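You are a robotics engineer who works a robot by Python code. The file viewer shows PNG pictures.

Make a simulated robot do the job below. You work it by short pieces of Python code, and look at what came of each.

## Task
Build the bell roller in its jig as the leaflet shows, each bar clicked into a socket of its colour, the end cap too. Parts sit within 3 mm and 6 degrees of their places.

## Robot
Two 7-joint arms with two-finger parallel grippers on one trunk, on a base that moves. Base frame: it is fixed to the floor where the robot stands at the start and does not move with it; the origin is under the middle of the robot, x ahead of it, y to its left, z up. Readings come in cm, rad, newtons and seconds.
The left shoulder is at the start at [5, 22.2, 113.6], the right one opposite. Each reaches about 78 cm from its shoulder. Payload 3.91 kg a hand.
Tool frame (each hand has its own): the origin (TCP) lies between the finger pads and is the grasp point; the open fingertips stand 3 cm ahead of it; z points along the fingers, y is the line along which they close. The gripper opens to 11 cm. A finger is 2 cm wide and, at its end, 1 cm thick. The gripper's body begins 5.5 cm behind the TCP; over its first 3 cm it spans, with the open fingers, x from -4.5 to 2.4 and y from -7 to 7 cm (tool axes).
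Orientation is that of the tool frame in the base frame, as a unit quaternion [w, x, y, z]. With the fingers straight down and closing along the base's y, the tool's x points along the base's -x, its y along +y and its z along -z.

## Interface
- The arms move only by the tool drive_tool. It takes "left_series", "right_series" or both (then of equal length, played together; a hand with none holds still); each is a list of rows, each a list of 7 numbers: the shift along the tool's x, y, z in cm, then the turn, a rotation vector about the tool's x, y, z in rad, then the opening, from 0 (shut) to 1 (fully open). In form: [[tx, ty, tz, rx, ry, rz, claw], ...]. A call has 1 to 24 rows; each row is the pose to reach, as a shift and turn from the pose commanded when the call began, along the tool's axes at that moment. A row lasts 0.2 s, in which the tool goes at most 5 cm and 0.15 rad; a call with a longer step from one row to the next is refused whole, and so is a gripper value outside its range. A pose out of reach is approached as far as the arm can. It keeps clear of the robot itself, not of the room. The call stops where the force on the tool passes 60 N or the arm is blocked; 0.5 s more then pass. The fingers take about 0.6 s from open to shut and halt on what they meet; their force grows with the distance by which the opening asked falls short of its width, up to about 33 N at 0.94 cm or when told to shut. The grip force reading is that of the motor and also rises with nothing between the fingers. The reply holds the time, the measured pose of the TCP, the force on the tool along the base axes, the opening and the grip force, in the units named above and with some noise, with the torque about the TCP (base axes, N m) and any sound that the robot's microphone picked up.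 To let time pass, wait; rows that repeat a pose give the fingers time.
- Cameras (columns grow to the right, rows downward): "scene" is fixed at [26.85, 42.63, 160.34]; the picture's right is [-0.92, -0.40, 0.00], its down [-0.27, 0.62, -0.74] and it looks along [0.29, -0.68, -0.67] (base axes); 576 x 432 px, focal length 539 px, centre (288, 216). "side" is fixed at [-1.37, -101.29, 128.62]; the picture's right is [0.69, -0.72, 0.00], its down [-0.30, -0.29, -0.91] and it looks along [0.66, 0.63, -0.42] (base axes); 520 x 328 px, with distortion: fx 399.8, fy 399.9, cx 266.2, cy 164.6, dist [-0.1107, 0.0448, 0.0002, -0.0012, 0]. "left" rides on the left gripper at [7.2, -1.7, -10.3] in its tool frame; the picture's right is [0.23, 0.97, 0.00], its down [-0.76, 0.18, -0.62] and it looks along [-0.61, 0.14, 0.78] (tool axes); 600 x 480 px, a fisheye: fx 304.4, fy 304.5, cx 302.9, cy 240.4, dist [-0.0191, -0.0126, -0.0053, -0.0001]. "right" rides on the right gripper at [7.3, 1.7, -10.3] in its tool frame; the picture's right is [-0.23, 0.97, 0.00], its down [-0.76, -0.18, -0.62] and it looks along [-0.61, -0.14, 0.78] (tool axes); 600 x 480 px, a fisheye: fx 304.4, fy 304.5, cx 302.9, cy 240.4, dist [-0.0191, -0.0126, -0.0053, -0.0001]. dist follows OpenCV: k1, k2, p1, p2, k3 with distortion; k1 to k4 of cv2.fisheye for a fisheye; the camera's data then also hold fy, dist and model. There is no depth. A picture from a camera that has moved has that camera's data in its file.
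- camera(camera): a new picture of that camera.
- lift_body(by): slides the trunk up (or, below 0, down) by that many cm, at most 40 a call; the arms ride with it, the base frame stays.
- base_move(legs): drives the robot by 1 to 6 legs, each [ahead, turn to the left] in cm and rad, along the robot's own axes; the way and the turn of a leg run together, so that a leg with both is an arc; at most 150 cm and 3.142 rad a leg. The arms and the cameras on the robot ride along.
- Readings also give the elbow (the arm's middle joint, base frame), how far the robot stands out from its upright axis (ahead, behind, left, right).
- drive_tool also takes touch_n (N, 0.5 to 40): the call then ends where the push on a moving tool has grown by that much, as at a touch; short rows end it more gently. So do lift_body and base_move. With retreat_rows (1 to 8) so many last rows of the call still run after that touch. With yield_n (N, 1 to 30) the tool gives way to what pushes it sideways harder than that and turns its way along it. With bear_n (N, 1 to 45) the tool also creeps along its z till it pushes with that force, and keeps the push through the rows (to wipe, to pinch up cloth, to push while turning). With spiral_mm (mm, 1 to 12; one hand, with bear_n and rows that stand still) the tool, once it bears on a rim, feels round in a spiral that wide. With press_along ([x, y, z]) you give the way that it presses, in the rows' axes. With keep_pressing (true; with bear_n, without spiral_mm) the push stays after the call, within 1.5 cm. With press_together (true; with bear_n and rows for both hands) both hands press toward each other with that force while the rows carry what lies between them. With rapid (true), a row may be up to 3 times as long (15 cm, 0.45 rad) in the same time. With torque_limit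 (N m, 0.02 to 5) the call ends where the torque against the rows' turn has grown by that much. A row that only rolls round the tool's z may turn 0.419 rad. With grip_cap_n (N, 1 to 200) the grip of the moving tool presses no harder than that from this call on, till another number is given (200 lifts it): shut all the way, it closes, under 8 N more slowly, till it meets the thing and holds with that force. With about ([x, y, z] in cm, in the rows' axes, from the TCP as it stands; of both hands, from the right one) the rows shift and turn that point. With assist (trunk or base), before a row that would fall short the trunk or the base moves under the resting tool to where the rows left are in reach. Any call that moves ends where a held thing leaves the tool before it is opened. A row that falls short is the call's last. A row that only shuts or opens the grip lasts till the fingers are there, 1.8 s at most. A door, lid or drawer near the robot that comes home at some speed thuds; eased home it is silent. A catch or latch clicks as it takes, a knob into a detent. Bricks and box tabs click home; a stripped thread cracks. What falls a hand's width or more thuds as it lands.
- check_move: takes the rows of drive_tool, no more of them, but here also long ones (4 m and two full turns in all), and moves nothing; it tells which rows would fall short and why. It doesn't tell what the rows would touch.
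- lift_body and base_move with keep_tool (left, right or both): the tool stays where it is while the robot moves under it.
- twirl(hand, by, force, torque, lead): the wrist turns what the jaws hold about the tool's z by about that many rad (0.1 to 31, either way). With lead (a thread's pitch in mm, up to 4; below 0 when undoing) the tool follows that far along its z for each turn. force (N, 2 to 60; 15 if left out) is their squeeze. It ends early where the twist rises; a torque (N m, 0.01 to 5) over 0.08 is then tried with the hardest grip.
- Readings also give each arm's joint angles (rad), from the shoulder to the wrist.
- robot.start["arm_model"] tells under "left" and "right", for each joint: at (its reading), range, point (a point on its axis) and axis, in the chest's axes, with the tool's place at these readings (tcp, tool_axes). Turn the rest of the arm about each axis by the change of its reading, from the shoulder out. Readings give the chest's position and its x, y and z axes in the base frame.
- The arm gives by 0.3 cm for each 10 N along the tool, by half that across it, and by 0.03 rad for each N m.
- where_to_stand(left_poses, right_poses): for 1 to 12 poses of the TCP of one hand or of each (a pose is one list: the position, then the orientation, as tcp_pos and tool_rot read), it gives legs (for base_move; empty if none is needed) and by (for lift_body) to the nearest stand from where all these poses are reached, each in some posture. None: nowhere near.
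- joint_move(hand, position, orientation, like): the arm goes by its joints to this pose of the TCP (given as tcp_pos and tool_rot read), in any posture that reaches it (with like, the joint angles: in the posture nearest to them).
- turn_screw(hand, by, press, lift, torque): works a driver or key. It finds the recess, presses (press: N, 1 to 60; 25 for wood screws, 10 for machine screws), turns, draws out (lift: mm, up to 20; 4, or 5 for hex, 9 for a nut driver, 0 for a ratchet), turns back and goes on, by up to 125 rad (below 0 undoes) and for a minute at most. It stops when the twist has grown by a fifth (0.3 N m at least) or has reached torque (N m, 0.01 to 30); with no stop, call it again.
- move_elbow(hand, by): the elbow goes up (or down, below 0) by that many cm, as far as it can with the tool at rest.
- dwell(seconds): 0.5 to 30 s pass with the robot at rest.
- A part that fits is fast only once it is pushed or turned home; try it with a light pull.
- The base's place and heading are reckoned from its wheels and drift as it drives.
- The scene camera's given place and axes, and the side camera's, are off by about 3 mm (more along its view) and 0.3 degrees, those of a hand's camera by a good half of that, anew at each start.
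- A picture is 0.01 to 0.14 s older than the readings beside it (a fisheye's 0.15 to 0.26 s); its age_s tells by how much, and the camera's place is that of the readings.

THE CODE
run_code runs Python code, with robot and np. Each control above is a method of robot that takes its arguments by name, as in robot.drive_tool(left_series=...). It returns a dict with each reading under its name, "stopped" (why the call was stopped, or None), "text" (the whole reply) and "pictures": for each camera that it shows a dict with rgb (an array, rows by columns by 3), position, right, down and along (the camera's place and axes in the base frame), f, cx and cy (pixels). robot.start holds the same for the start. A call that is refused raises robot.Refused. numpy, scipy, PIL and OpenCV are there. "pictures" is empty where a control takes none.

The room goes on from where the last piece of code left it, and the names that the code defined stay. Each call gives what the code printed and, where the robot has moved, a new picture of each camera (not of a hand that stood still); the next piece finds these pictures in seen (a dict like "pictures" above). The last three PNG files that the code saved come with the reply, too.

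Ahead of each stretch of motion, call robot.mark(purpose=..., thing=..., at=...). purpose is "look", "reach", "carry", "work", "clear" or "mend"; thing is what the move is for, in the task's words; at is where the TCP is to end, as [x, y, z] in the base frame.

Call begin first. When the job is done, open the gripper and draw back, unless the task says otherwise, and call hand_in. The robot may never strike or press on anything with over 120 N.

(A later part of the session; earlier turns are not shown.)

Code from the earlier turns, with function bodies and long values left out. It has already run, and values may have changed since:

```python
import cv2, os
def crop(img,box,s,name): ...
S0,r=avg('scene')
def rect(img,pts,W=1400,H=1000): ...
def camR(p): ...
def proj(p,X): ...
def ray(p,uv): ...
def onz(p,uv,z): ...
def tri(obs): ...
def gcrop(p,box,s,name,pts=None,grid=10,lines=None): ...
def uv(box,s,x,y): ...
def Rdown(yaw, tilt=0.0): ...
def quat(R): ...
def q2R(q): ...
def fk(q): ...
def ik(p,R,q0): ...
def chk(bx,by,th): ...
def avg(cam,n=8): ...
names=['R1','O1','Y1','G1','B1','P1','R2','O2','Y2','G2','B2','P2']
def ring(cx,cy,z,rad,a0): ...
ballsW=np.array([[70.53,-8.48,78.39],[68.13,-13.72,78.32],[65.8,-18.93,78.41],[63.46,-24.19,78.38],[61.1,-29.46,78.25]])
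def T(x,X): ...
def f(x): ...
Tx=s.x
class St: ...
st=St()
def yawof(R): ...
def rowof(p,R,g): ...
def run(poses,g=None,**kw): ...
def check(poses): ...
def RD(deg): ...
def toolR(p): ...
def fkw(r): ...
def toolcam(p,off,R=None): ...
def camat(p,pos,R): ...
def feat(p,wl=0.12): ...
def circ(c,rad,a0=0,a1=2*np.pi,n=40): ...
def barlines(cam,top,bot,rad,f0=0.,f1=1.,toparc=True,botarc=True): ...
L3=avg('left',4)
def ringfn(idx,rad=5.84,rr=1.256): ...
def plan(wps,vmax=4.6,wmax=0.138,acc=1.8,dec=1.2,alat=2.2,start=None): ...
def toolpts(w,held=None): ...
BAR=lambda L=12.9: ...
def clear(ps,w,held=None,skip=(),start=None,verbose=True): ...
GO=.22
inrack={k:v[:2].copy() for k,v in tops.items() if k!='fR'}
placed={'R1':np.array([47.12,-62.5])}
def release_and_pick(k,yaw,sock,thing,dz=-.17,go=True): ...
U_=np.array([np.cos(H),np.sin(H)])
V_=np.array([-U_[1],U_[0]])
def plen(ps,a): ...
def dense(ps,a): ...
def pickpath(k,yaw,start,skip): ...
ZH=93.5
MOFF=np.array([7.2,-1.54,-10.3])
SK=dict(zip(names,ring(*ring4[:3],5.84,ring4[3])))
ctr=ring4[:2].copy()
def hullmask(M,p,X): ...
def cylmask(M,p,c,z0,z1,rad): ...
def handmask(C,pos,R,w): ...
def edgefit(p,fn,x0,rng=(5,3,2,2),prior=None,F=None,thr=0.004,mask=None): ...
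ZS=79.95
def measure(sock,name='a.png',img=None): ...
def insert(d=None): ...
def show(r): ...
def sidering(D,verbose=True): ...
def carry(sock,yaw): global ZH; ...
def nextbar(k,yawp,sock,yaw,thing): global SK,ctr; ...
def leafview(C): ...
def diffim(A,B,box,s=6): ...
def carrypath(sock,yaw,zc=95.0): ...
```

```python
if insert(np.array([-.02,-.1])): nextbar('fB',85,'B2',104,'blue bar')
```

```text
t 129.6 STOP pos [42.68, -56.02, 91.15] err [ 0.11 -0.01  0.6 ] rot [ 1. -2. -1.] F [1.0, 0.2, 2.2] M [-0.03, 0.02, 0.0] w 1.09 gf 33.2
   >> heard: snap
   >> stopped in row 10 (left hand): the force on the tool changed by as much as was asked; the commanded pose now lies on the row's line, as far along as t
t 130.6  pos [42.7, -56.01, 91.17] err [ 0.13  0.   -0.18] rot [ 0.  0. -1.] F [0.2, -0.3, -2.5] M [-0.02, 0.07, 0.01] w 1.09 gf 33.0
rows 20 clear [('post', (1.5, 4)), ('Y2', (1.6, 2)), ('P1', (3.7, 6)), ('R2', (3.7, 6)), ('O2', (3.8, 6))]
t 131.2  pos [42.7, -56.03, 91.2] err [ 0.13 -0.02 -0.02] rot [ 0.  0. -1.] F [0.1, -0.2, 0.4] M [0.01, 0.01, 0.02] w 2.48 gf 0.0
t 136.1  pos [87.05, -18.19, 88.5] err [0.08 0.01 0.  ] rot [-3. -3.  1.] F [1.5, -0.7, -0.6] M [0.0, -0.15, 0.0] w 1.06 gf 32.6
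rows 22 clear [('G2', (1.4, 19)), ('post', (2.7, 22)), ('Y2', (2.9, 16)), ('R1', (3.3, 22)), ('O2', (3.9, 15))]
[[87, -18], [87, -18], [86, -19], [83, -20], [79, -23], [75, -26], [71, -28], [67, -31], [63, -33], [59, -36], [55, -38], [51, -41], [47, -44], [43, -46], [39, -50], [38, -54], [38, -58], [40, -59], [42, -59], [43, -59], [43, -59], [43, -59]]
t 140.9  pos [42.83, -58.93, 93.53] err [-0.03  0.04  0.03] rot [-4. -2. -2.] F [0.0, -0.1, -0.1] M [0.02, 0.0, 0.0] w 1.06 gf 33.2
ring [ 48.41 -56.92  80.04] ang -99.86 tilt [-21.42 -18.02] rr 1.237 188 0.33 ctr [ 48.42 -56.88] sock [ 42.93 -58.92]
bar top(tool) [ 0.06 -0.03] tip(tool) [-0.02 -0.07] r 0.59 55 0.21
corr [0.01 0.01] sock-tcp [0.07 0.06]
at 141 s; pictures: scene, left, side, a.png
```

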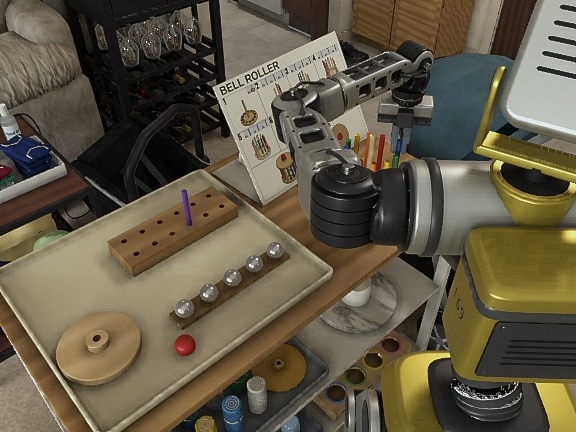

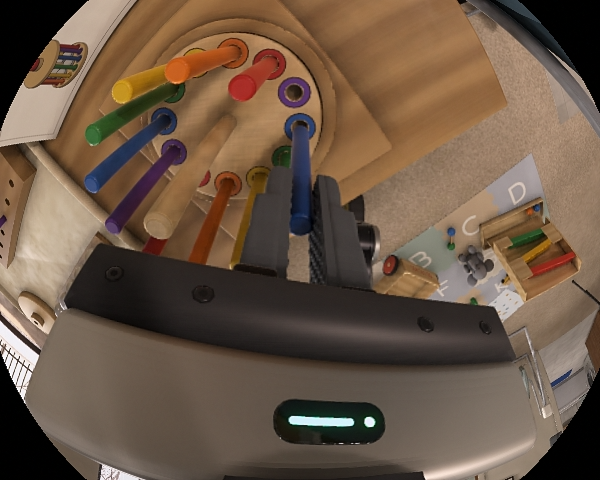

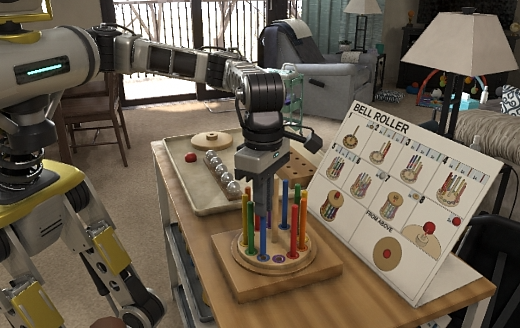

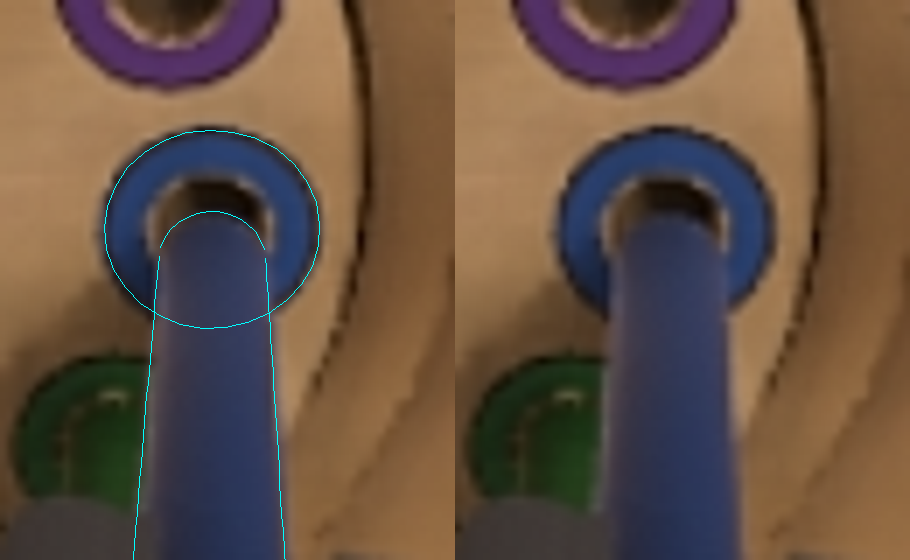

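```python
if insert(): nextbar('fP',20,'P2',-40,'purple bar')
```

```text
t 143.6 STOP pos [42.85, -58.9, 91.24] err [-0.02  0.06  0.69] rot [-4. -2. -2.] F [-0.1, -0.2, 2.9] M [0.01, -0.03, 0.01] w 1.06 gf 32.6
   >> heard: snap
   >> stopped in row 10 (left hand): the force on the tool changed by as much as was asked; the commanded pose now lies on the row's line, as far along as t
t 144.6  pos [42.87, -59.0, 91.26] err [ 0.   -0.04 -0.2 ] rot [-3. -0. -2.] F [0.3, 0.5, -2.5] M [-0.07, -0.02, 0.04] w 1.06 gf 33.2
rows 18 clear [('G2', (1.5, 1)), ('post', (1.8, 1)), ('R1', (2.9, 1)), ('Y2', (3.8, 2)), ('P1', (4.4, 7))]
t 145.3  pos [42.86, -59.01, 91.29] err [-0.01 -0.05 -0.04] rot [-3. -0. -2.] F [0.0, -0.6, 0.0] M [-0.01, 0.01, 0.04] w 2.5 gf 0.1
t 149.8  pos [81.4, -30.31, 88.44] err [ 0.07  0.05 -0.06] rot [-2. -0.  1.] F [-0.5, -0.7, 0.1] M [-0.03, -0.01, 0.01] w 1.07 gf 33.0
Traceback (most recent call last):
  File "code44", line 2, in <module>
    if insert(): nextbar('fP',20,'P2',-40,'purple bar')
                 ~~~~~~~^^^^^^^^^^^^^^^^^^^^^^^^^^^^^^^
  File "code33", line 13, in nextbar
    r=carry(sock,yaw); assert not r['stopped']
  File "code33", line 4, in carry
    ZH=94.1; ps=carrypath(sock,yaw); p,R=ps[-1]; ps=ps+[(p-[0,0,.4],R),(p-[0,0,.6],R)]
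                ~~~~~~~~~^^^^^^^^^^
  File "code42", line 27, in carrypath
    raise RuntimeError('no carry path')
RuntimeError: no carry path
at 150 s; pictures: scene, left, side
```

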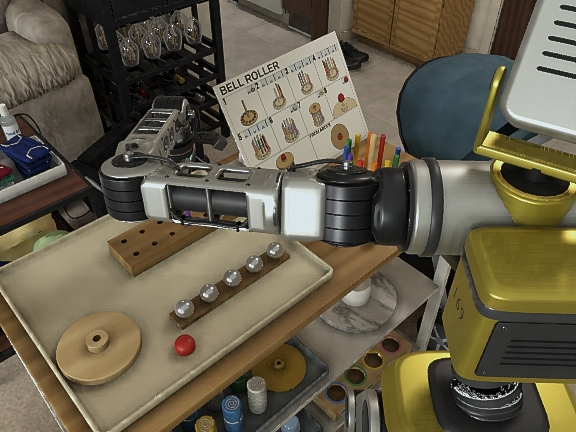

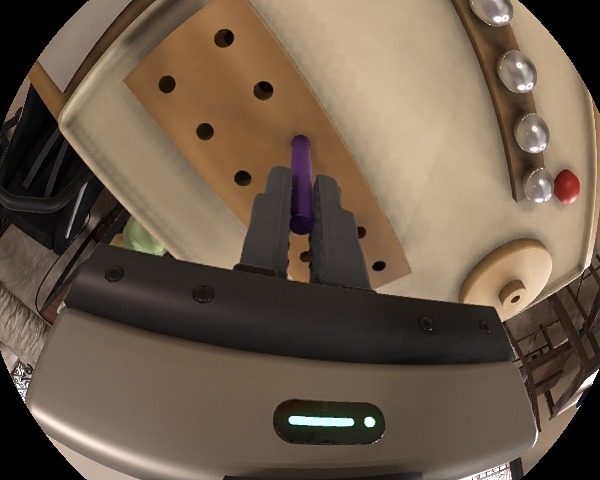

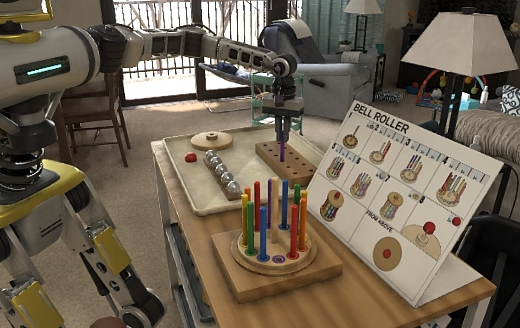

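```python
Lbell=camat(avg('left',6),st.p+[.05,.03,-.04],st.R)
a=st.p.copy(); b=SK['P2'][:2]+st.off
ps=plan([(np.r_[a[:2],96],st.R,(3.6,5)),([57,-51,108.6],RD(-22),8),(np.r_[b,109],RD(-40),(3.6,3.6)),(np.r_[b,94.1],RD(-40),0)],vmax=4.9,acc=2.1,dec=1.4,alat=2.6)
p,R=ps[-1]; ps=ps+[(p-[0,0,.4],R),(p-[0,0,.6],R)]
print(np.array([p for p,_ in ps]).round(1).tolist()); c=clear(ps,1.1,BAR(12.4)); check(ps)
if c>1.1 and len(ps)<=24:
    robot.mark(purpose="carry",thing=st.thing,at=list(np.r_[b,91.3])); r=run(ps,g=0); d=measure('P2')
```

```text
[[81.3, -30.4, 89.5], [81.3, -30.4, 92.4], [80.4, -31.1, 95.6], [77.6, -33.5, 97.9], [74.2, -36.4, 99.7], [70.8, -39.3, 101.4], [67.5, -42.1, 103.2], [64.1, -45.0, 104.9], [60.7, -47.9, 106.6], [57.2, -50.8, 107.8], [53.6, -53.9, 108.6], [49.9, -56.9, 108.8], [46.9, -59.4, 108.9], [45.1, -60.9, 107.7], [44.7, -61.3, 104.5], [44.7, -61.3, 100.0], [44.7, -61.3, 96.7], [44.7, -61.3, 94.8], [44.7, -61.3, 94.1], [44.7, -61.3, 93.7], [44.7, -61.3, 93.5]]
rows 21 clear [('R1', (1.1, 21)), ('B2', (1.3, 19)), ('post', (2.2, 12)), ('O1', (3.3, 19)), ('G2', (3.6, 21))]
every row is in reach
at 150 s; pictures: scene, side
```

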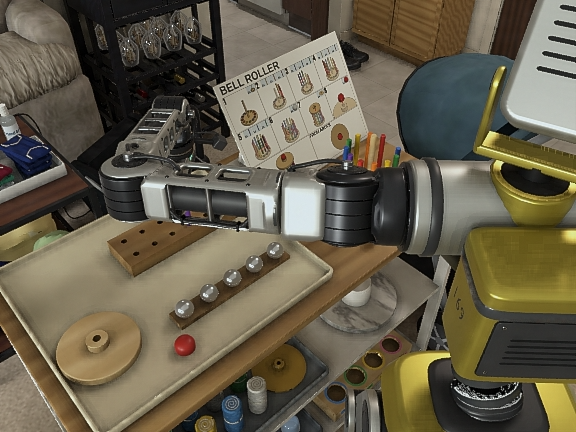

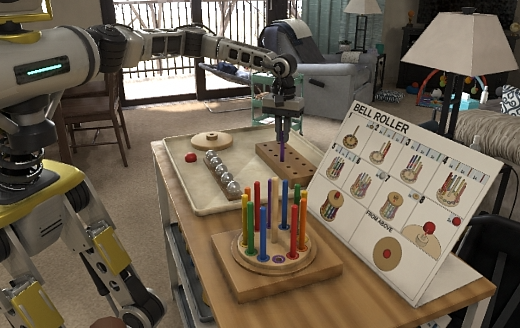

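```python
robot.mark(purpose="carry",thing=st.thing,at=list(np.r_[b,91.3])); r=run(ps,g=0); d=measure('P2')
```

```text
t 154.3  pos [44.73, -61.35, 93.56] err [ 0.08 -0.03  0.06] rot [ 4. -1.  5.] F [-0.9, -0.5, 0.1] M [0.03, -0.01, -0.02] w 1.07 gf 33.0
ring [ 48.3  -56.93  79.75] ang -99.84 tilt [-2.55 -7.69] rr 1.232 144 0.25 ctr [ 48.22 -56.94] sock [ 44.5  -61.39]
bar top(tool) [ 0.15 -0.02] tip(tool) [ 0.08 -0.06] r 0.58 57 0.32
corr [-0.06 -0.08] sock-tcp [-0.15 -0.07]
at 154 s; pictures: scene, left, side, a.png
```

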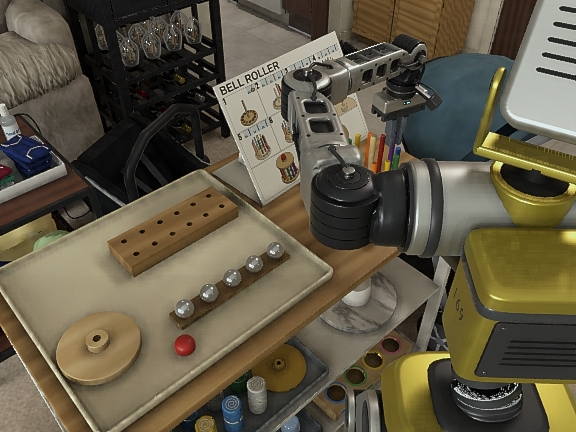

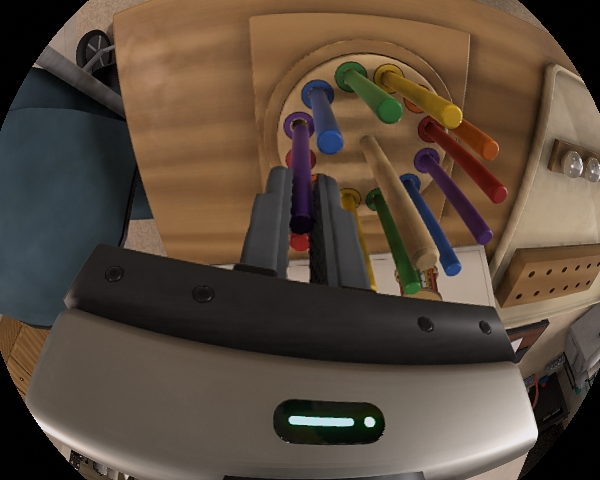

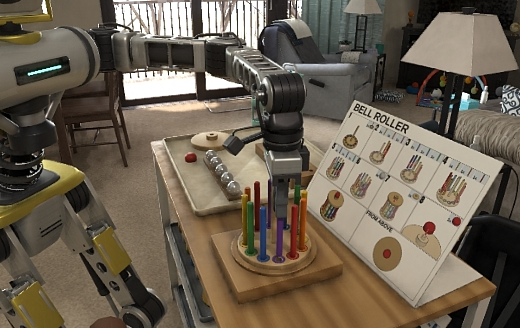

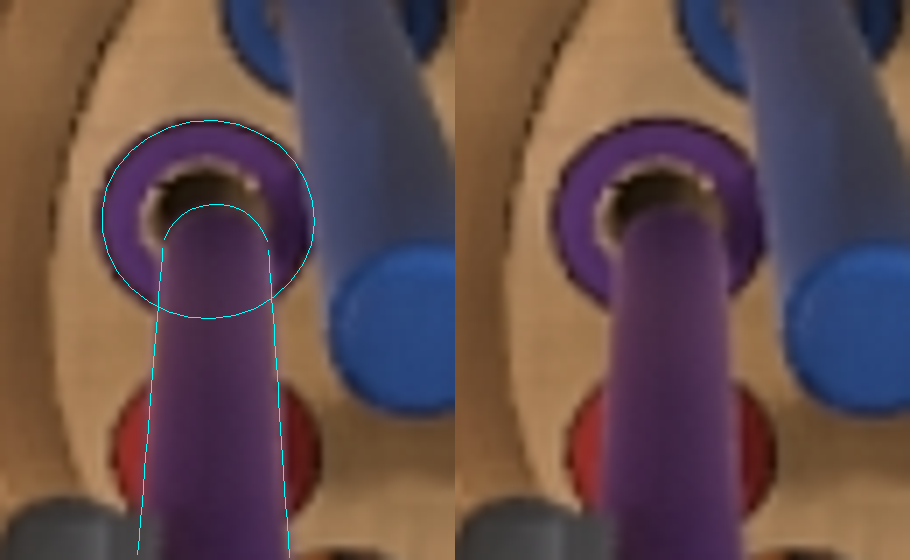

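```python
ok=insert(np.array([-.07,-.1])); print(ok)
def sph(cam,c,rad,n=40):
    c=np.array(c);d=c-cam;D=np.linalg.norm(d);d=d/D;e1=np.cross(d,[0,0,1.]);e1/=np.linalg.norm(e1);e2=np.cross(d,e1)
    a=np.linspace(0,2*np.pi,n);return c-d*rad*rad/D+rad*np.sqrt(1-rad*rad/D/D)*(np.outer(np.cos(a),e1)+np.outer(np.sin(a),e2))
ballsA=T(Tx,ballsW); print(ballsA)
C3=camat(L3,np.array([77.72,-38.55,88.42]),RD(5))
LL=[]
for nm,C,idx in (('Lbell',Lbell,(1,2,3)),('C3',C3,(1,2,3))):
    F=feat(C,.25)
    for k in idx:
        x,i=edgefit(C,lambda x:[sph(C['position'],[x[0],x[1],78.4],x[2])],[*ballsA[k][:2],1.78],F=F); print(nm,k,x,x[:2]-ballsA[k][:2],i['med'])
        if nm=='Lbell': LL+=i['lines']
gcrop(Lbell,(450,0,600,330),3,'a.png',lines=LL,grid=20)
Fs=feat(S0,.25)
for k in range(5):
    x,i=edgefit(S0,lambda x:[sph(S0['position'],[x[0],x[1],78.35],x[2])],[*ballsW[k][:2],1.78],F=Fs,rng=(2,2)); print('scene',k,x,i['med'])
```

```text
t 157.1 STOP pos [44.62, -61.3, 91.27] err [0.04 0.12 0.72] rot [0. 0. 2.] F [-0.7, 0.3, 3.3] M [0.03, 0.0, 0.04] w 1.07 gf 32.7
   >> heard: snap
   >> stopped in row 10 (left hand): the force on the tool changed by as much as was asked; the commanded pose now lies on the row's line, as far along as t
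t 158.1  pos [44.63, -61.3, 91.27] err [ 0.05  0.12 -0.23] rot [ 2. -1.  2.] F [-0.4, 0.5, -2.0] M [-0.05, -0.01, 0.02] w 1.07 gf 32.5
True
[[ 70.39 -10.02  78.49]
 [ 67.94 -15.24  78.42]
 [ 65.57 -20.43  78.51]
 [ 63.19 -25.67  78.48]
 [ 60.79 -30.92  78.35]]
Lbell 1 [ 68.4  -15.54   1.74] [ 0.46 -0.3 ] 0.2
Lbell 2 [ 65.99 -20.68   1.73] [ 0.41 -0.25] 0.29
Lbell 3 [ 63.54 -25.82   1.73] [ 0.35 -0.14] 0.23
C3 1 [ 68.29 -15.48   1.58] [ 0.35 -0.24] 0.54
C3 2 [ 65.98 -20.88   1.72] [ 0.41 -0.45] 0.23
C3 3 [ 63.58 -25.99   1.71] [ 0.39 -0.32] 0.26
scene 0 [70.37 -8.42  1.76] 0.14
scene 1 [ 68.   -13.64   1.77] 0.11
scene 2 [ 65.65 -18.89   1.76] 0.13
scene 3 [ 63.26 -24.06   1.76] 0.09
scene 4 [ 60.94 -29.31   1.74] 0.21
at 158 s; pictures: scene, left, side, a.png
```

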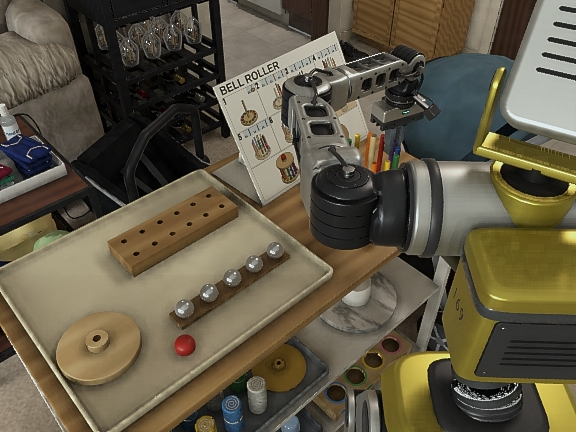

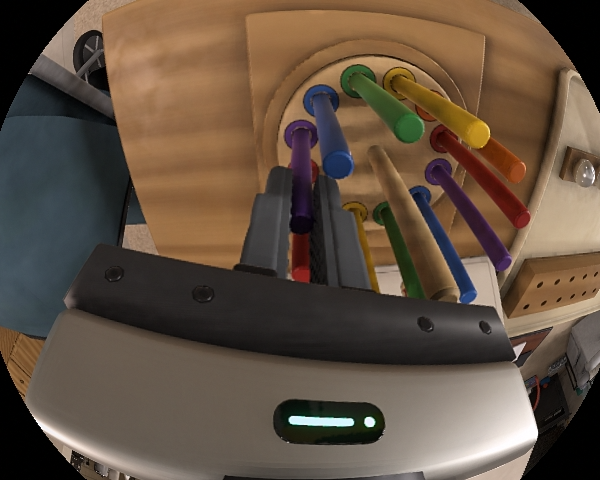

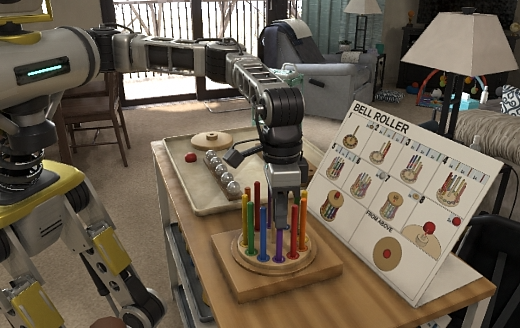

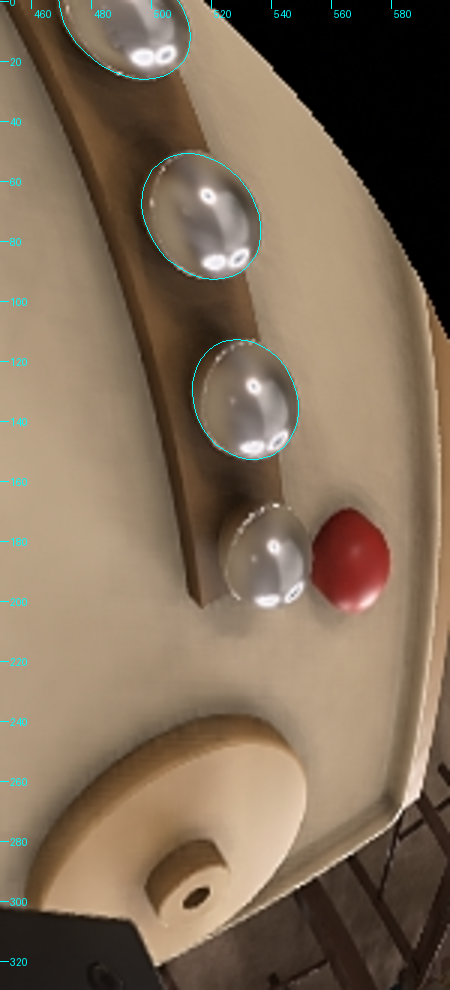

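```python
ctr=np.array([48.28,-56.87]); ANG=np.radians(-99.85)
SK=dict(zip(names,ring(*ctr,ZS,5.84,ANG))); placed={k:v[:2] for k,v in SK.items()}
bells=np.array([[70.42,-10.1]])+np.arange(5)[:,None]*np.array([-2.38,-5.235]); ZB=78.15; GB=.41
a=st.p+[0,0,-.17]; s=(a,st.R); b=bells[4]
ps=plan([(np.r_[a[:2],99.3],st.R,(4.6,3.5)),([53,-46,99],RD(-38),5),(np.r_[b,90],RD(-36),(6,4)),(np.r_[b,84.2],RD(-36),0)],start=s)
p,R=ps[-1]; ps=ps+[(p-[0,0,.4],R),(p-[0,0,.6],R)]
gs=[GO if (q[0][2]<98 and i<6) else GB for i,q in enumerate(ps)]
print(np.array([p for p,_ in ps]).round(1).tolist(),gs)
n0=gs.index(GB); c1=clear(ps[:n0],GO*11,start=s,skip=('P2',)); c2=clear(ps[n0:],GB*11,start=ps[n0-1])
if min(c1,c2)>.9:
    robot.mark(purpose="clear",thing=st.thing,at=list(a)); run([s,s],g=[0,GO])
    robot.mark(purpose="reach",thing="bell",at=list(np.r_[b,80.4])); st.thing='bell'
    r=run(ps,g=gs)
    def ballfit(C,c,z=ZB,name='a.png',box=(240,110,370,240)):
        M=cv2.dilate(handmask(C,st.p,st.R,st.r['left_gripper_width']+.15),np.ones((5,5),np.uint8))
        x,i=edgefit(C,lambda x:[sph(C['position'],[x[0],x[1],z],x[2],60)],[*c,1.75],F=feat(C,.25),mask=M,rng=(7,4,2,2)); print('ball',x,x[:2]-c,i['n'],i['med'])
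        if name: gcrop(C,box,5,name,lines=i['lines'],grid=0)
        return x
    Cb=camat(avg('left',4),st.p,st.R); x=ballfit(Cb,b); x3=ballfit(Cb,bells[3],name=None)
```

```text
[[44.6, -61.4, 92.2], [44.6, -61.4, 94.7], [44.9, -60.9, 97.7], [45.8, -59.2, 99.1], [47.4, -56.2, 99.2], [49.5, -52.3, 99.1], [51.7, -48.4, 98.9], [53.7, -44.6, 97.9], [55.6, -41.1, 96.1], [57.4, -37.6, 94.0], [59.2, -34.2, 91.8], [60.5, -31.8, 89.1], [60.9, -31.1, 86.4], [60.9, -31.0, 84.8], [60.9, -31.0, 84.2], [60.9, -31.0, 83.8], [60.9, -31.0, 83.6]] [0.22, 0.22, 0.22, 0.41, 0.41, 0.41, 0.41, 0.41, 0.41, 0.41, 0.41, 0.41, 0.41, 0.41, 0.41, 0.41, 0.41]
rows 3 clear [('R1', (1.3, 1)), ('B2', (1.5, 2)), ('post', (1.8, 1)), ('O1', (3.4, 1)), ('G2', (3.6, 1))]
rows 14 clear [('post', (1.2, 1)), ('P2', (3.8, 1)), ('B2', (4.3, 1)), ('R1', (4.4, 1)), ('R2', (4.4, 5))]
t 158.9  pos [44.55, -61.32, 91.15] err [-0.03  0.1  -0.18] rot [ 2. -1.  2.] F [-0.3, -0.1, 0.1] M [0.02, -0.01, 0.01] w 2.37 gf 0.0
t 162.6  pos [60.99, -31.1, 83.66] err [ 0.09 -0.06  0.06] rot [ 0.  0. -2.] F [0.5, 0.4, 0.2] M [-0.01, 0.01, -0.01] w 4.45 gf 0.1
ball [ 60.71 -30.82   1.78] [-0.19  0.22] 60 0.43
ball [ 63.15 -25.62   1.76] [-0.13  0.19] 60 0.26
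at 163 s; pictures: scene, left, side, a.png
```

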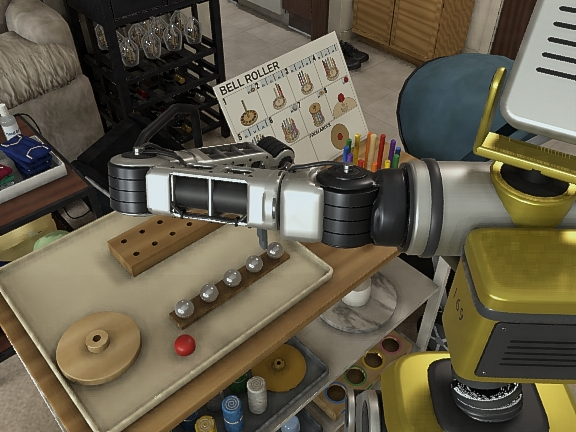

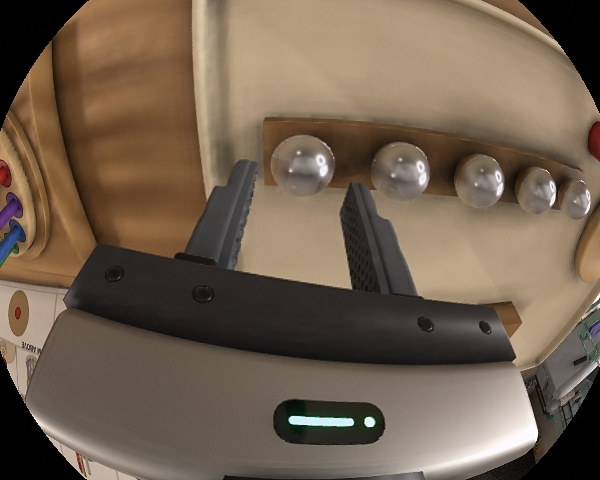

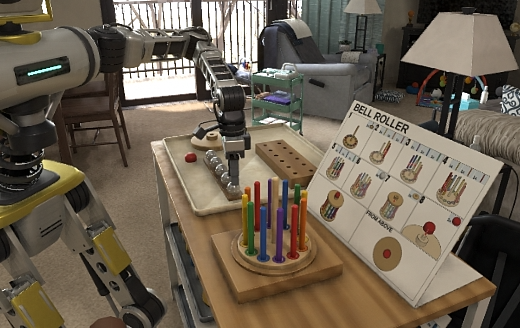

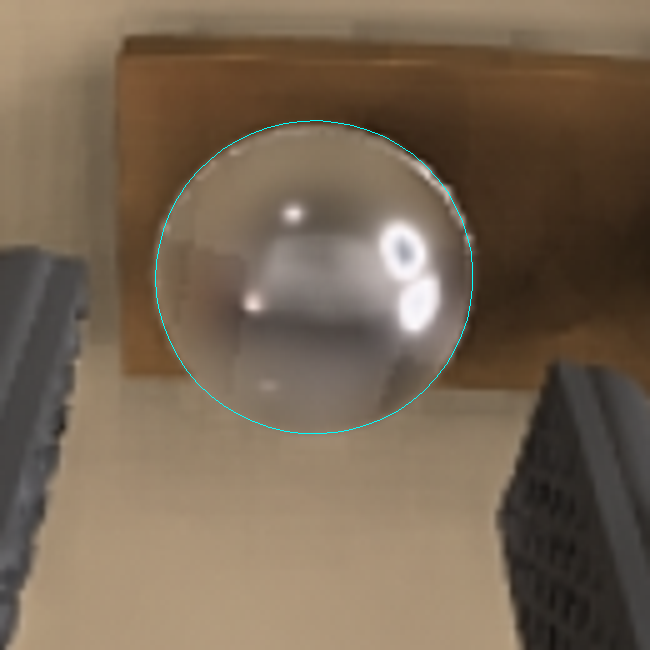

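```python
tc=toolcam(Cb,MOFF)
for u_ in [(238,160),(228,186),(214,186),(200,220),(186,252),(256,163),(240,240)]:
    d=ray(tc,u_); print(u_,MOFF+d*(1-MOFF[0])/d[0])
for k in (2,1,0): ballfit(Cb,bells[k]+[-.1,.2],name=None)
b=np.array([60.74,-30.84]); ZBG=80.4
ps=plan([(np.r_[b,ZBG],st.R,0)])
r=run(ps+[ps[-1]],g=[GB]*len(ps)+[0],grip_cap_n=14)
```

```text
(238, 160) [ 1.   -3.25  2.94]
(228, 186) [ 1.   -3.18  0.34]
(214, 186) [ 1.   -3.72  0.15]
(200, 220) [ 1.   -3.64 -2.2 ]
(186, 252) [ 1.   -3.63 -3.85]
(256, 163) [ 1.   -2.37  2.97]
(240, 240) [ 1.   -2.13 -2.86]
ball [ 65.61 -20.45   1.78] [ 0.05 -0.08] 59 0.17
ball [ 68.03 -15.24   1.77] [ 0.09 -0.1 ] 60 0.21
ball [70.64 -9.87  1.68] [0.32 0.03] 52 0.32
t 164.5  pos [60.78, -30.79, 80.29] err [ 0.04  0.05 -0.11] rot [-1. -2. -2.] F [0.4, -0.1, -0.9] M [-0.02, -0.01, -0.02] w 3.43 gf 11.9
at 165 s; pictures: scene, left, side
```

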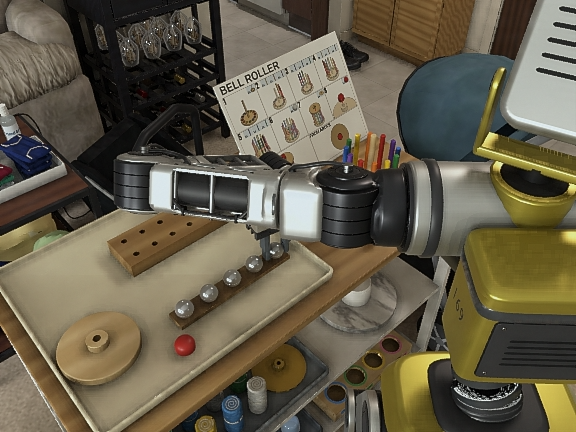

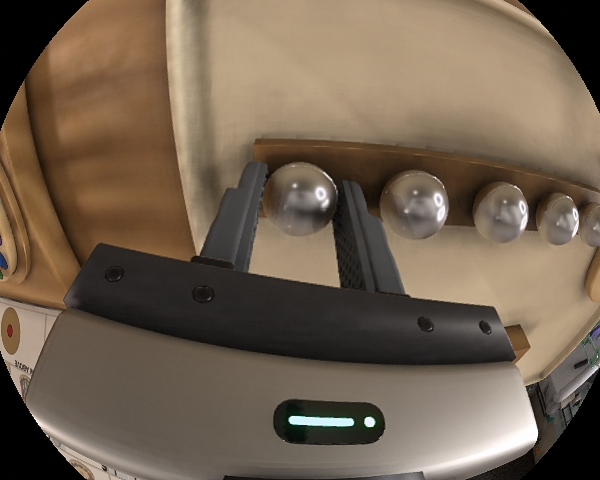

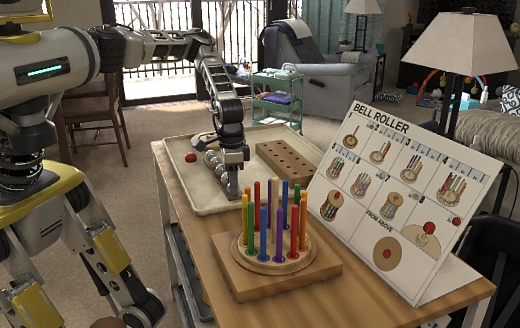

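```python
def toolpts(w,held=None):
    P=[]
    for s in (-1,1):
        for z,t in ((3,1.05),(1.6,1.05),(.2,1.5),(-1,1.5),(-2,1.5),(-3.7,1.5),(-3.9,2),(-5.5,2.3)):
            for x in (-1,-.5,0,.5,1):
                for y in (0,t/2,t): P.append((x,s*(w/2+y),z,0))
    for x in np.linspace(-4.5,2.4,8):
        for y in np.linspace(-7,7,15):
            for z in (-5.5,-12): P.append((x,y,z,0))
    P.append((7.8,-1.7,-11,2.8))
    if held is not None: P+=list(held)
    return np.array(P,float)
BELL=[(0,0,2.25,1.75)]
def spot(phi,rho=3.0,t=0):
    f=np.radians(phi); return ctr+rho*np.array([np.cos(f),np.sin(f)])+t*np.array([-np.sin(f),np.cos(f)])
ZD=89.6
b=spot(320.15,3.0,-.25); a=st.p.copy(); Rb=RD(-39.85)
ps=plan([(np.r_[a[:2],87],st.R,(4,4)),([54.5,-48.5,98.6],RD(-38),6),(np.r_[b,99],Rb,(4,2.5)),(np.r_[b,96.4],Rb,0)])
p,R=ps[-1]; ps=ps+[(p-[0,0,.4],R),(p-[0,0,.6],R)]
print(np.array([p for p,_ in ps]).round(1).tolist()); c=clear(ps[:-5],3.5,BELL); clear(ps,3.5,BELL); clear([(np.r_[b,ZD],Rb)],4.3,BELL,start=ps[-1])
if c>.8:
    robot.mark(purpose="carry",thing="bell",at=list(np.r_[b,ZD])); r=run(ps,g=0)
    Cc=camat(avg('left',4),st.p,st.R)
    gcrop(Cc,(190,40,420,290),4,'a.png',lines=[proj(Cc,circ([*c,91.3],.56)) for c in placed.values()]+[proj(Cc,circ([*ctr,94.2],.63))],grid=0)
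```

```text
[[60.7, -30.8, 81.2], [60.7, -30.9, 83.6], [60.4, -31.8, 86.9], [59.5, -34.5, 89.4], [58.2, -37.9, 91.7], [57.0, -41.4, 93.9], [55.8, -44.8, 96.2], [54.4, -48.6, 97.8], [52.9, -52.5, 98.7], [51.6, -55.9, 98.9], [50.7, -58.2, 98.2], [50.4, -59.0, 96.9], [50.4, -59.0, 96.4], [50.4, -59.0, 96.0], [50.4, -59.0, 95.8]]
rows 10 clear [('post', (1.3, 10)), ('P1', (3.0, 9)), ('B1', (3.4, 9)), ('R2', (3.6, 9)), ('G1', (3.7, 10))]
rows 15 clear [('post', (0.4, 11)), ('Y1', (0.7, 15)), ('O1', (1.2, 15)), ('G1', (1.6, 15)), ('R1', (2.1, 15))]
rows 1 clear [('O1', (0.5, 1)), ('Y1', (0.5, 1)), ('G1', (0.5, 1)), ('R1', (0.6, 1)), ('post', (0.6, 1))]
t 167.9  pos [50.5, -58.97, 95.67] err [ 0.08  0.01 -0.13] rot [-1. -2.  4.] F [-0.4, 0.2, 0.1] M [0.03, 0.0, 0.01] w 3.43 gf 11.6
at 168 s; pictures: scene, left, side, a.png
```

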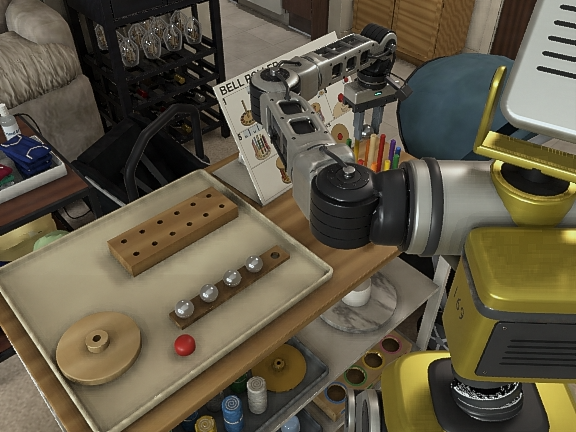

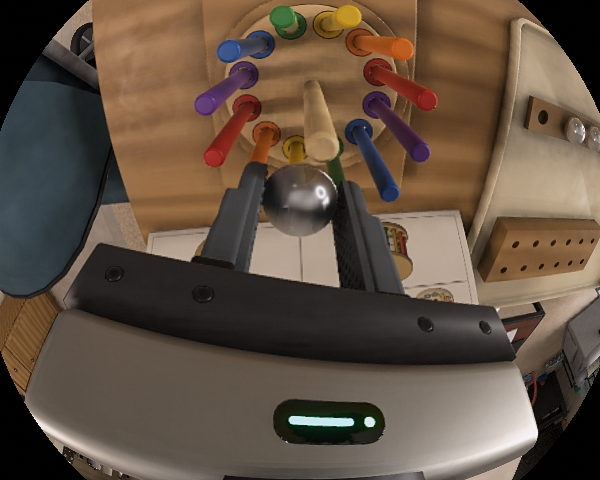

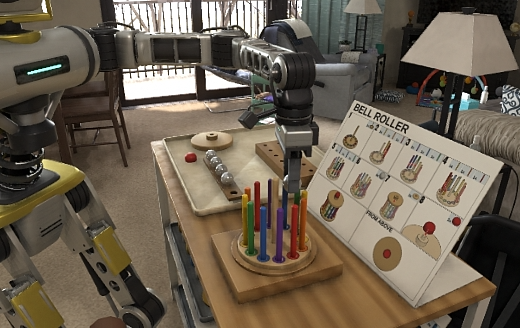

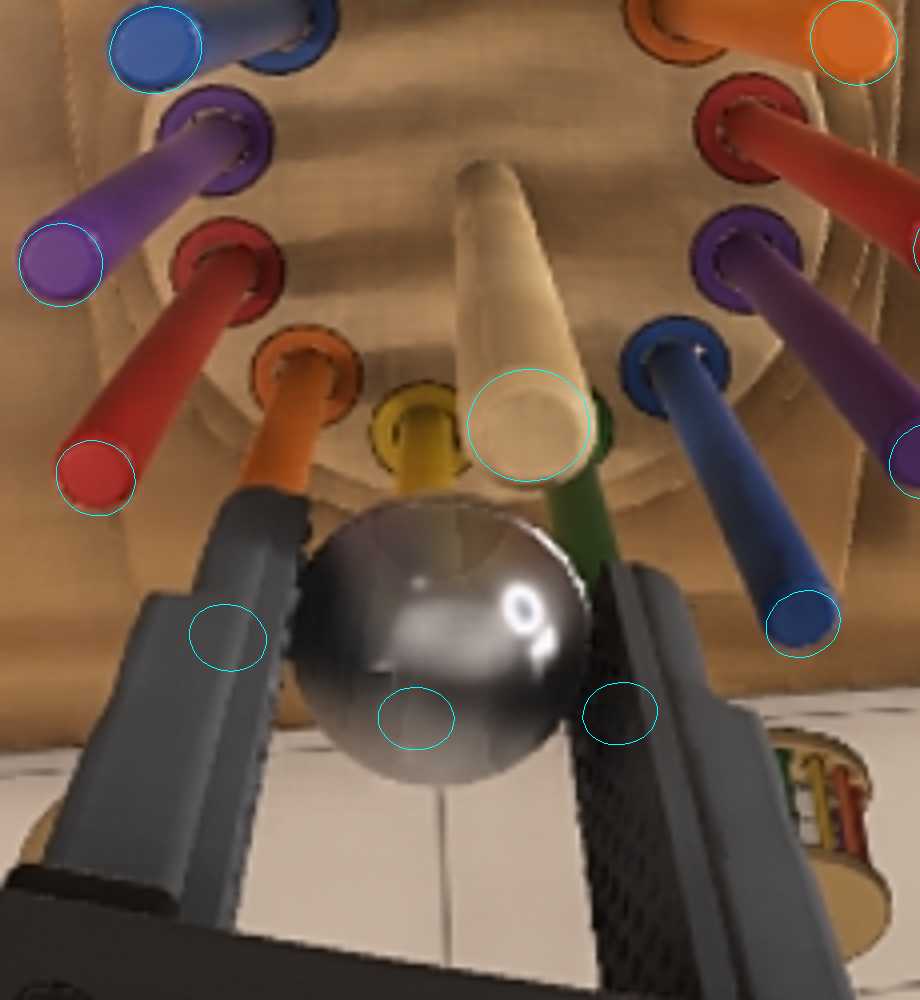

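```python
GR=.385
ps=plan([(np.r_[st.p[:2],ZD],st.R,0)])
r=run(ps,g=0,touch_n=5)
if not r['stopped']:
    robot.mark(purpose="clear",thing="bell",at=list(st.p))
    r=run([(st.p,st.R)],g=GR)
```

```text
t 170.8  pos [50.37, -58.82, 89.5] err [-0.05  0.16 -0.1 ] rot [-3. -1.  4.] F [-0.1, 0.0, 0.4] M [0.01, 0.0, -0.01] w 3.43 gf 11.5
t 171.6  pos [50.36, -58.82, 89.49] err [-0.06  0.16 -0.11] rot [-1. -2. -5.] F [-0.3, 0.3, 0.5] M [-0.01, -0.02, 0.03] w 4.17 gf 0.0
at 172 s; pictures: scene, left, side
```

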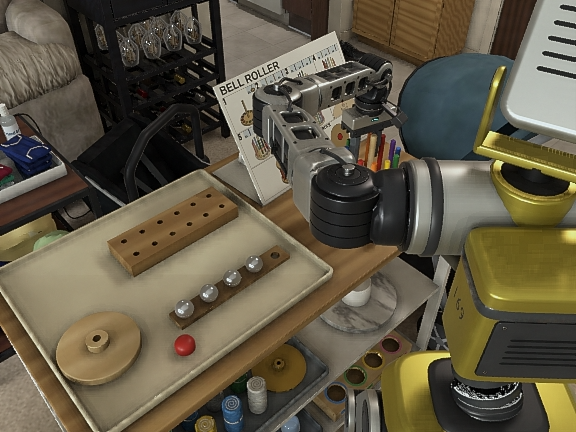

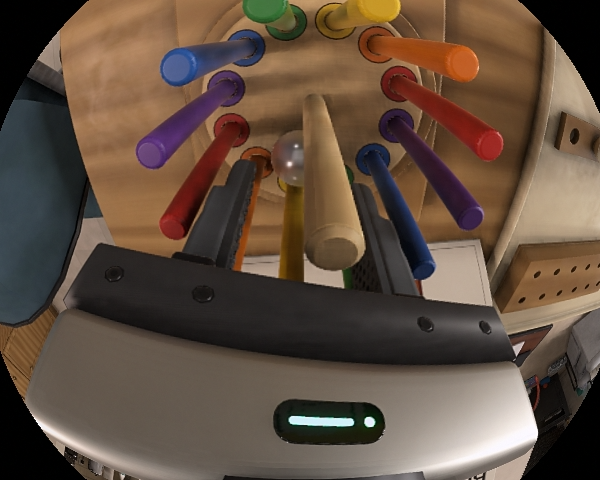

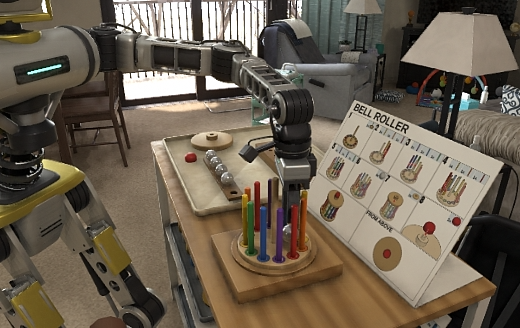

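```python
bells=np.array([[70.42,-10.03],[68.0,-15.24],[65.59,-20.44],[63.16,-25.64],[60.74,-30.84]])
def getbell(k,yaw):
    a=st.p.copy(); b=bells[k]; Rb=RD(yaw); y0=np.degrees(yawof(st.R)); u=(b-a[:2])/np.linalg.norm(b-a[:2]); best=None
    for h in (97,98,99.3):
        for L in (8,10,12):
            ps=plan([(np.r_[a[:2],h],st.R,(h-94.9,3.5)),(np.r_[a[:2]+u*L,h],RD(y0+(yaw-y0)*.3),5),(np.r_[b,88],Rb,(6,4)),(np.r_[b,ZBG],Rb,0)])
            far=[q for q in ps if np.linalg.norm(q[0][:2]-a[:2])>1.2]
            if clear(ps,GR*11,verbose=False)>=min(.3,clear([(st.p,st.R)],GR*11,verbose=False)) and clear(far[1:],GB*11,start=far[0],verbose=False)>=1.2:
                if best is None or plen(ps,a)<plen(best,a): best=ps
    ps=best; clear(ps,GR*11)
    gs=[GR if np.linalg.norm(q[0][:2]-a[:2])<8 else .415 for q in ps]
    robot.mark(purpose="reach",thing="bell",at=list(np.r_[b,ZBG]))
    r=run(ps+[ps[-1]],g=gs+[0]); assert 3.2<r['left_gripper_width']<3.7
    D=avg('side',6); gcrop(D,(222,165,330,285),7,'a.png',grid=0); return D
D8=getbell(3,-20)
```

```text
rows 16 clear [('O1', (0.5, 2)), ('G1', (0.5, 2)), ('R1', (0.6, 1)), ('B1', (1.1, 1)), ('post', (1.1, 1))]
t 176.1  pos [63.18, -25.65, 80.21] err [ 0.02 -0.01 -0.19] rot [ 4. -1. -3.] F [-0.4, -0.1, -0.4] M [0.01, -0.01, 0.0] w 3.45 gf 11.4
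at 176 s; pictures: scene, left, side, a.png
```

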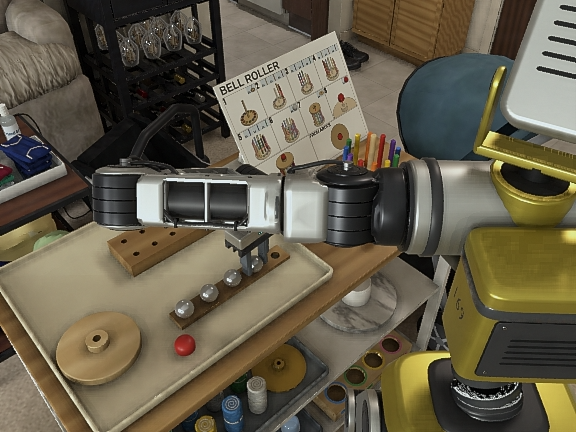

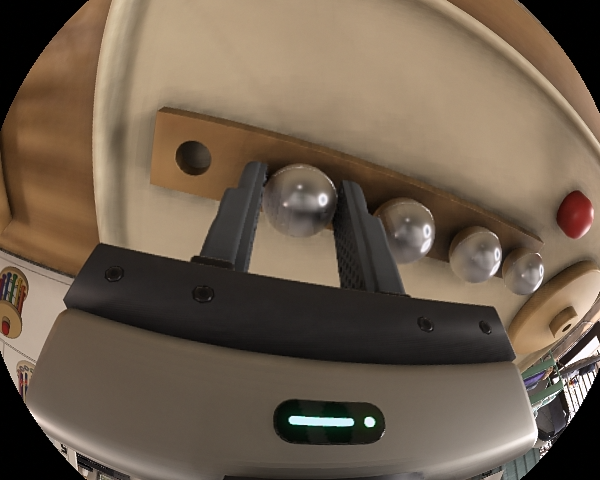

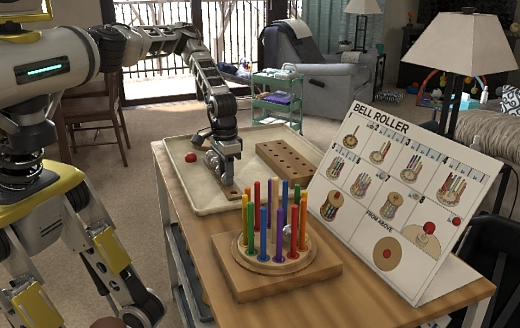

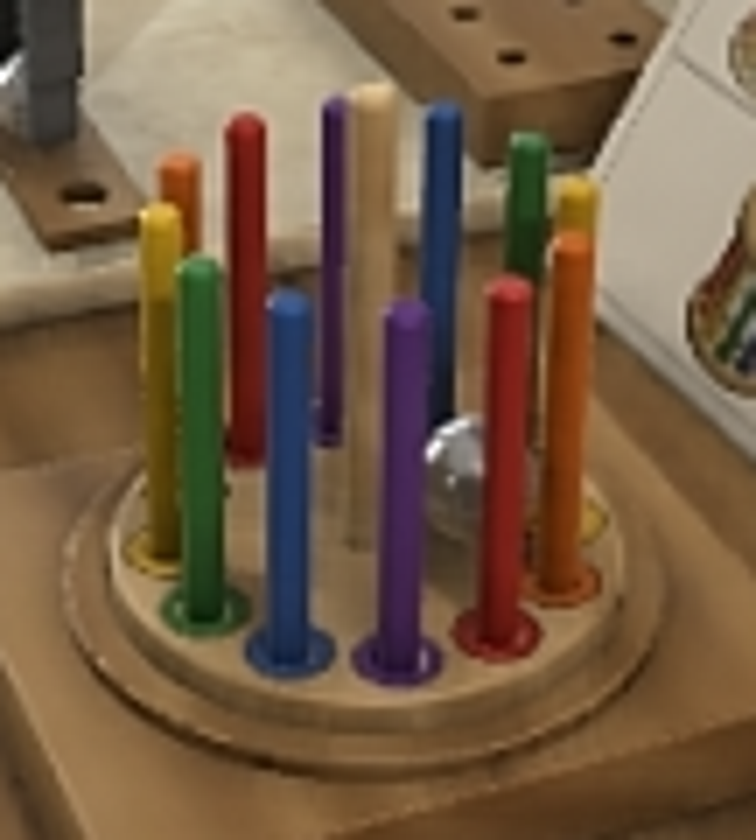

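```python
ZD=89.7
def putbell(phi,t,psi,rho=3.0):
    b=spot(phi,rho,t); a=st.p.copy(); Rb=RD(psi); y0=np.degrees(yawof(st.R)); u=(b-a[:2])/np.linalg.norm(b-a[:2]); n=np.array([-u[1],u[0]]); best=None
    cend=clear([(np.r_[b,ZD],Rb)],3.5,BELL,start=(np.r_[b,96],Rb),verbose=False)
    for h in (97.5,98.5,99.5,100.5):
        for L in (9,12):
            for o in (0,-2,2):
                ps=plan([(np.r_[a[:2],87],st.R,(4,4)),(np.r_[b-u*L+n*o,h],RD(y0+(psi-y0)*.85),6),(np.r_[b,h],Rb,(4,2.5)),(np.r_[b,ZD],Rb,0)],dec=.8)
                far=[q for q in ps if np.linalg.norm(q[0][:2]-b)>1.5]
                if len(ps)<=23 and (best is None or plen(ps,a)<plen(best,a)) and clear(far,3.5,BELL,verbose=False)>=1.2 and clear(ps,3.5,BELL,verbose=False)>=cend-.05: best=ps
    ps=best; clear(ps,3.5,BELL); assert clear([ps[-1]],4.3,start=ps[-1])>=.3
    robot.mark(purpose="carry",thing="bell",at=list(np.r_[b,ZD]))
    r=run(ps,g=0); assert not r['stopped'] and np.linalg.norm(r['left_force'])<3 and r['left_gripper_width']>3.2
    robot.mark(purpose="clear",thing="bell",at=list(st.p))
    r=run([(st.p,st.R)],g=GR)
    p=avg('left',2); gcrop(p,(150,0,480,280),2,'b.png',grid=0)
putbell(170.15,0,-9.85); D8=getbell(2,5)
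```

```text
rows 17 clear [('Y2', (0.5, 14)), ('G2', (0.5, 13)), ('B2', (0.5, 14)), ('post', (0.6, 14)), ('O2', (1.2, 15))]
rows 1 clear [('Y2', (0.5, 1)), ('B2', (0.5, 1)), ('O2', (0.8, 1)), ('P2', (0.8, 1)), ('post', (1.0, 1))]
t 179.8  pos [45.39, -56.34, 89.51] err [ 0.07  0.02 -0.19] rot [ 2. -2. -0.] F [0.0, 0.5, 0.1] M [-0.01, -0.01, 0.0] w 3.45 gf 11.7
t 180.9  pos [45.35, -56.29, 89.52] err [ 0.03  0.07 -0.18] rot [-0. -2. -0.] F [0.1, 0.1, 0.5] M [-0.04, -0.02, -0.02] w 4.17 gf 0.0
rows 17 clear [('Y2', (0.5, 2)), ('B2', (0.5, 2)), ('O2', (0.9, 2)), ('P2', (0.9, 2)), ('post', (1.2, 1))]
t 185.5  pos [65.77, -20.44, 80.25] err [ 0.18  0.   -0.15] rot [0. 0. 3.] F [0.1, -0.5, 0.5] M [0.02, -0.02, -0.01] w 3.46 gf 11.4
at 186 s; pictures: scene, left, side, b.png, a.png
```

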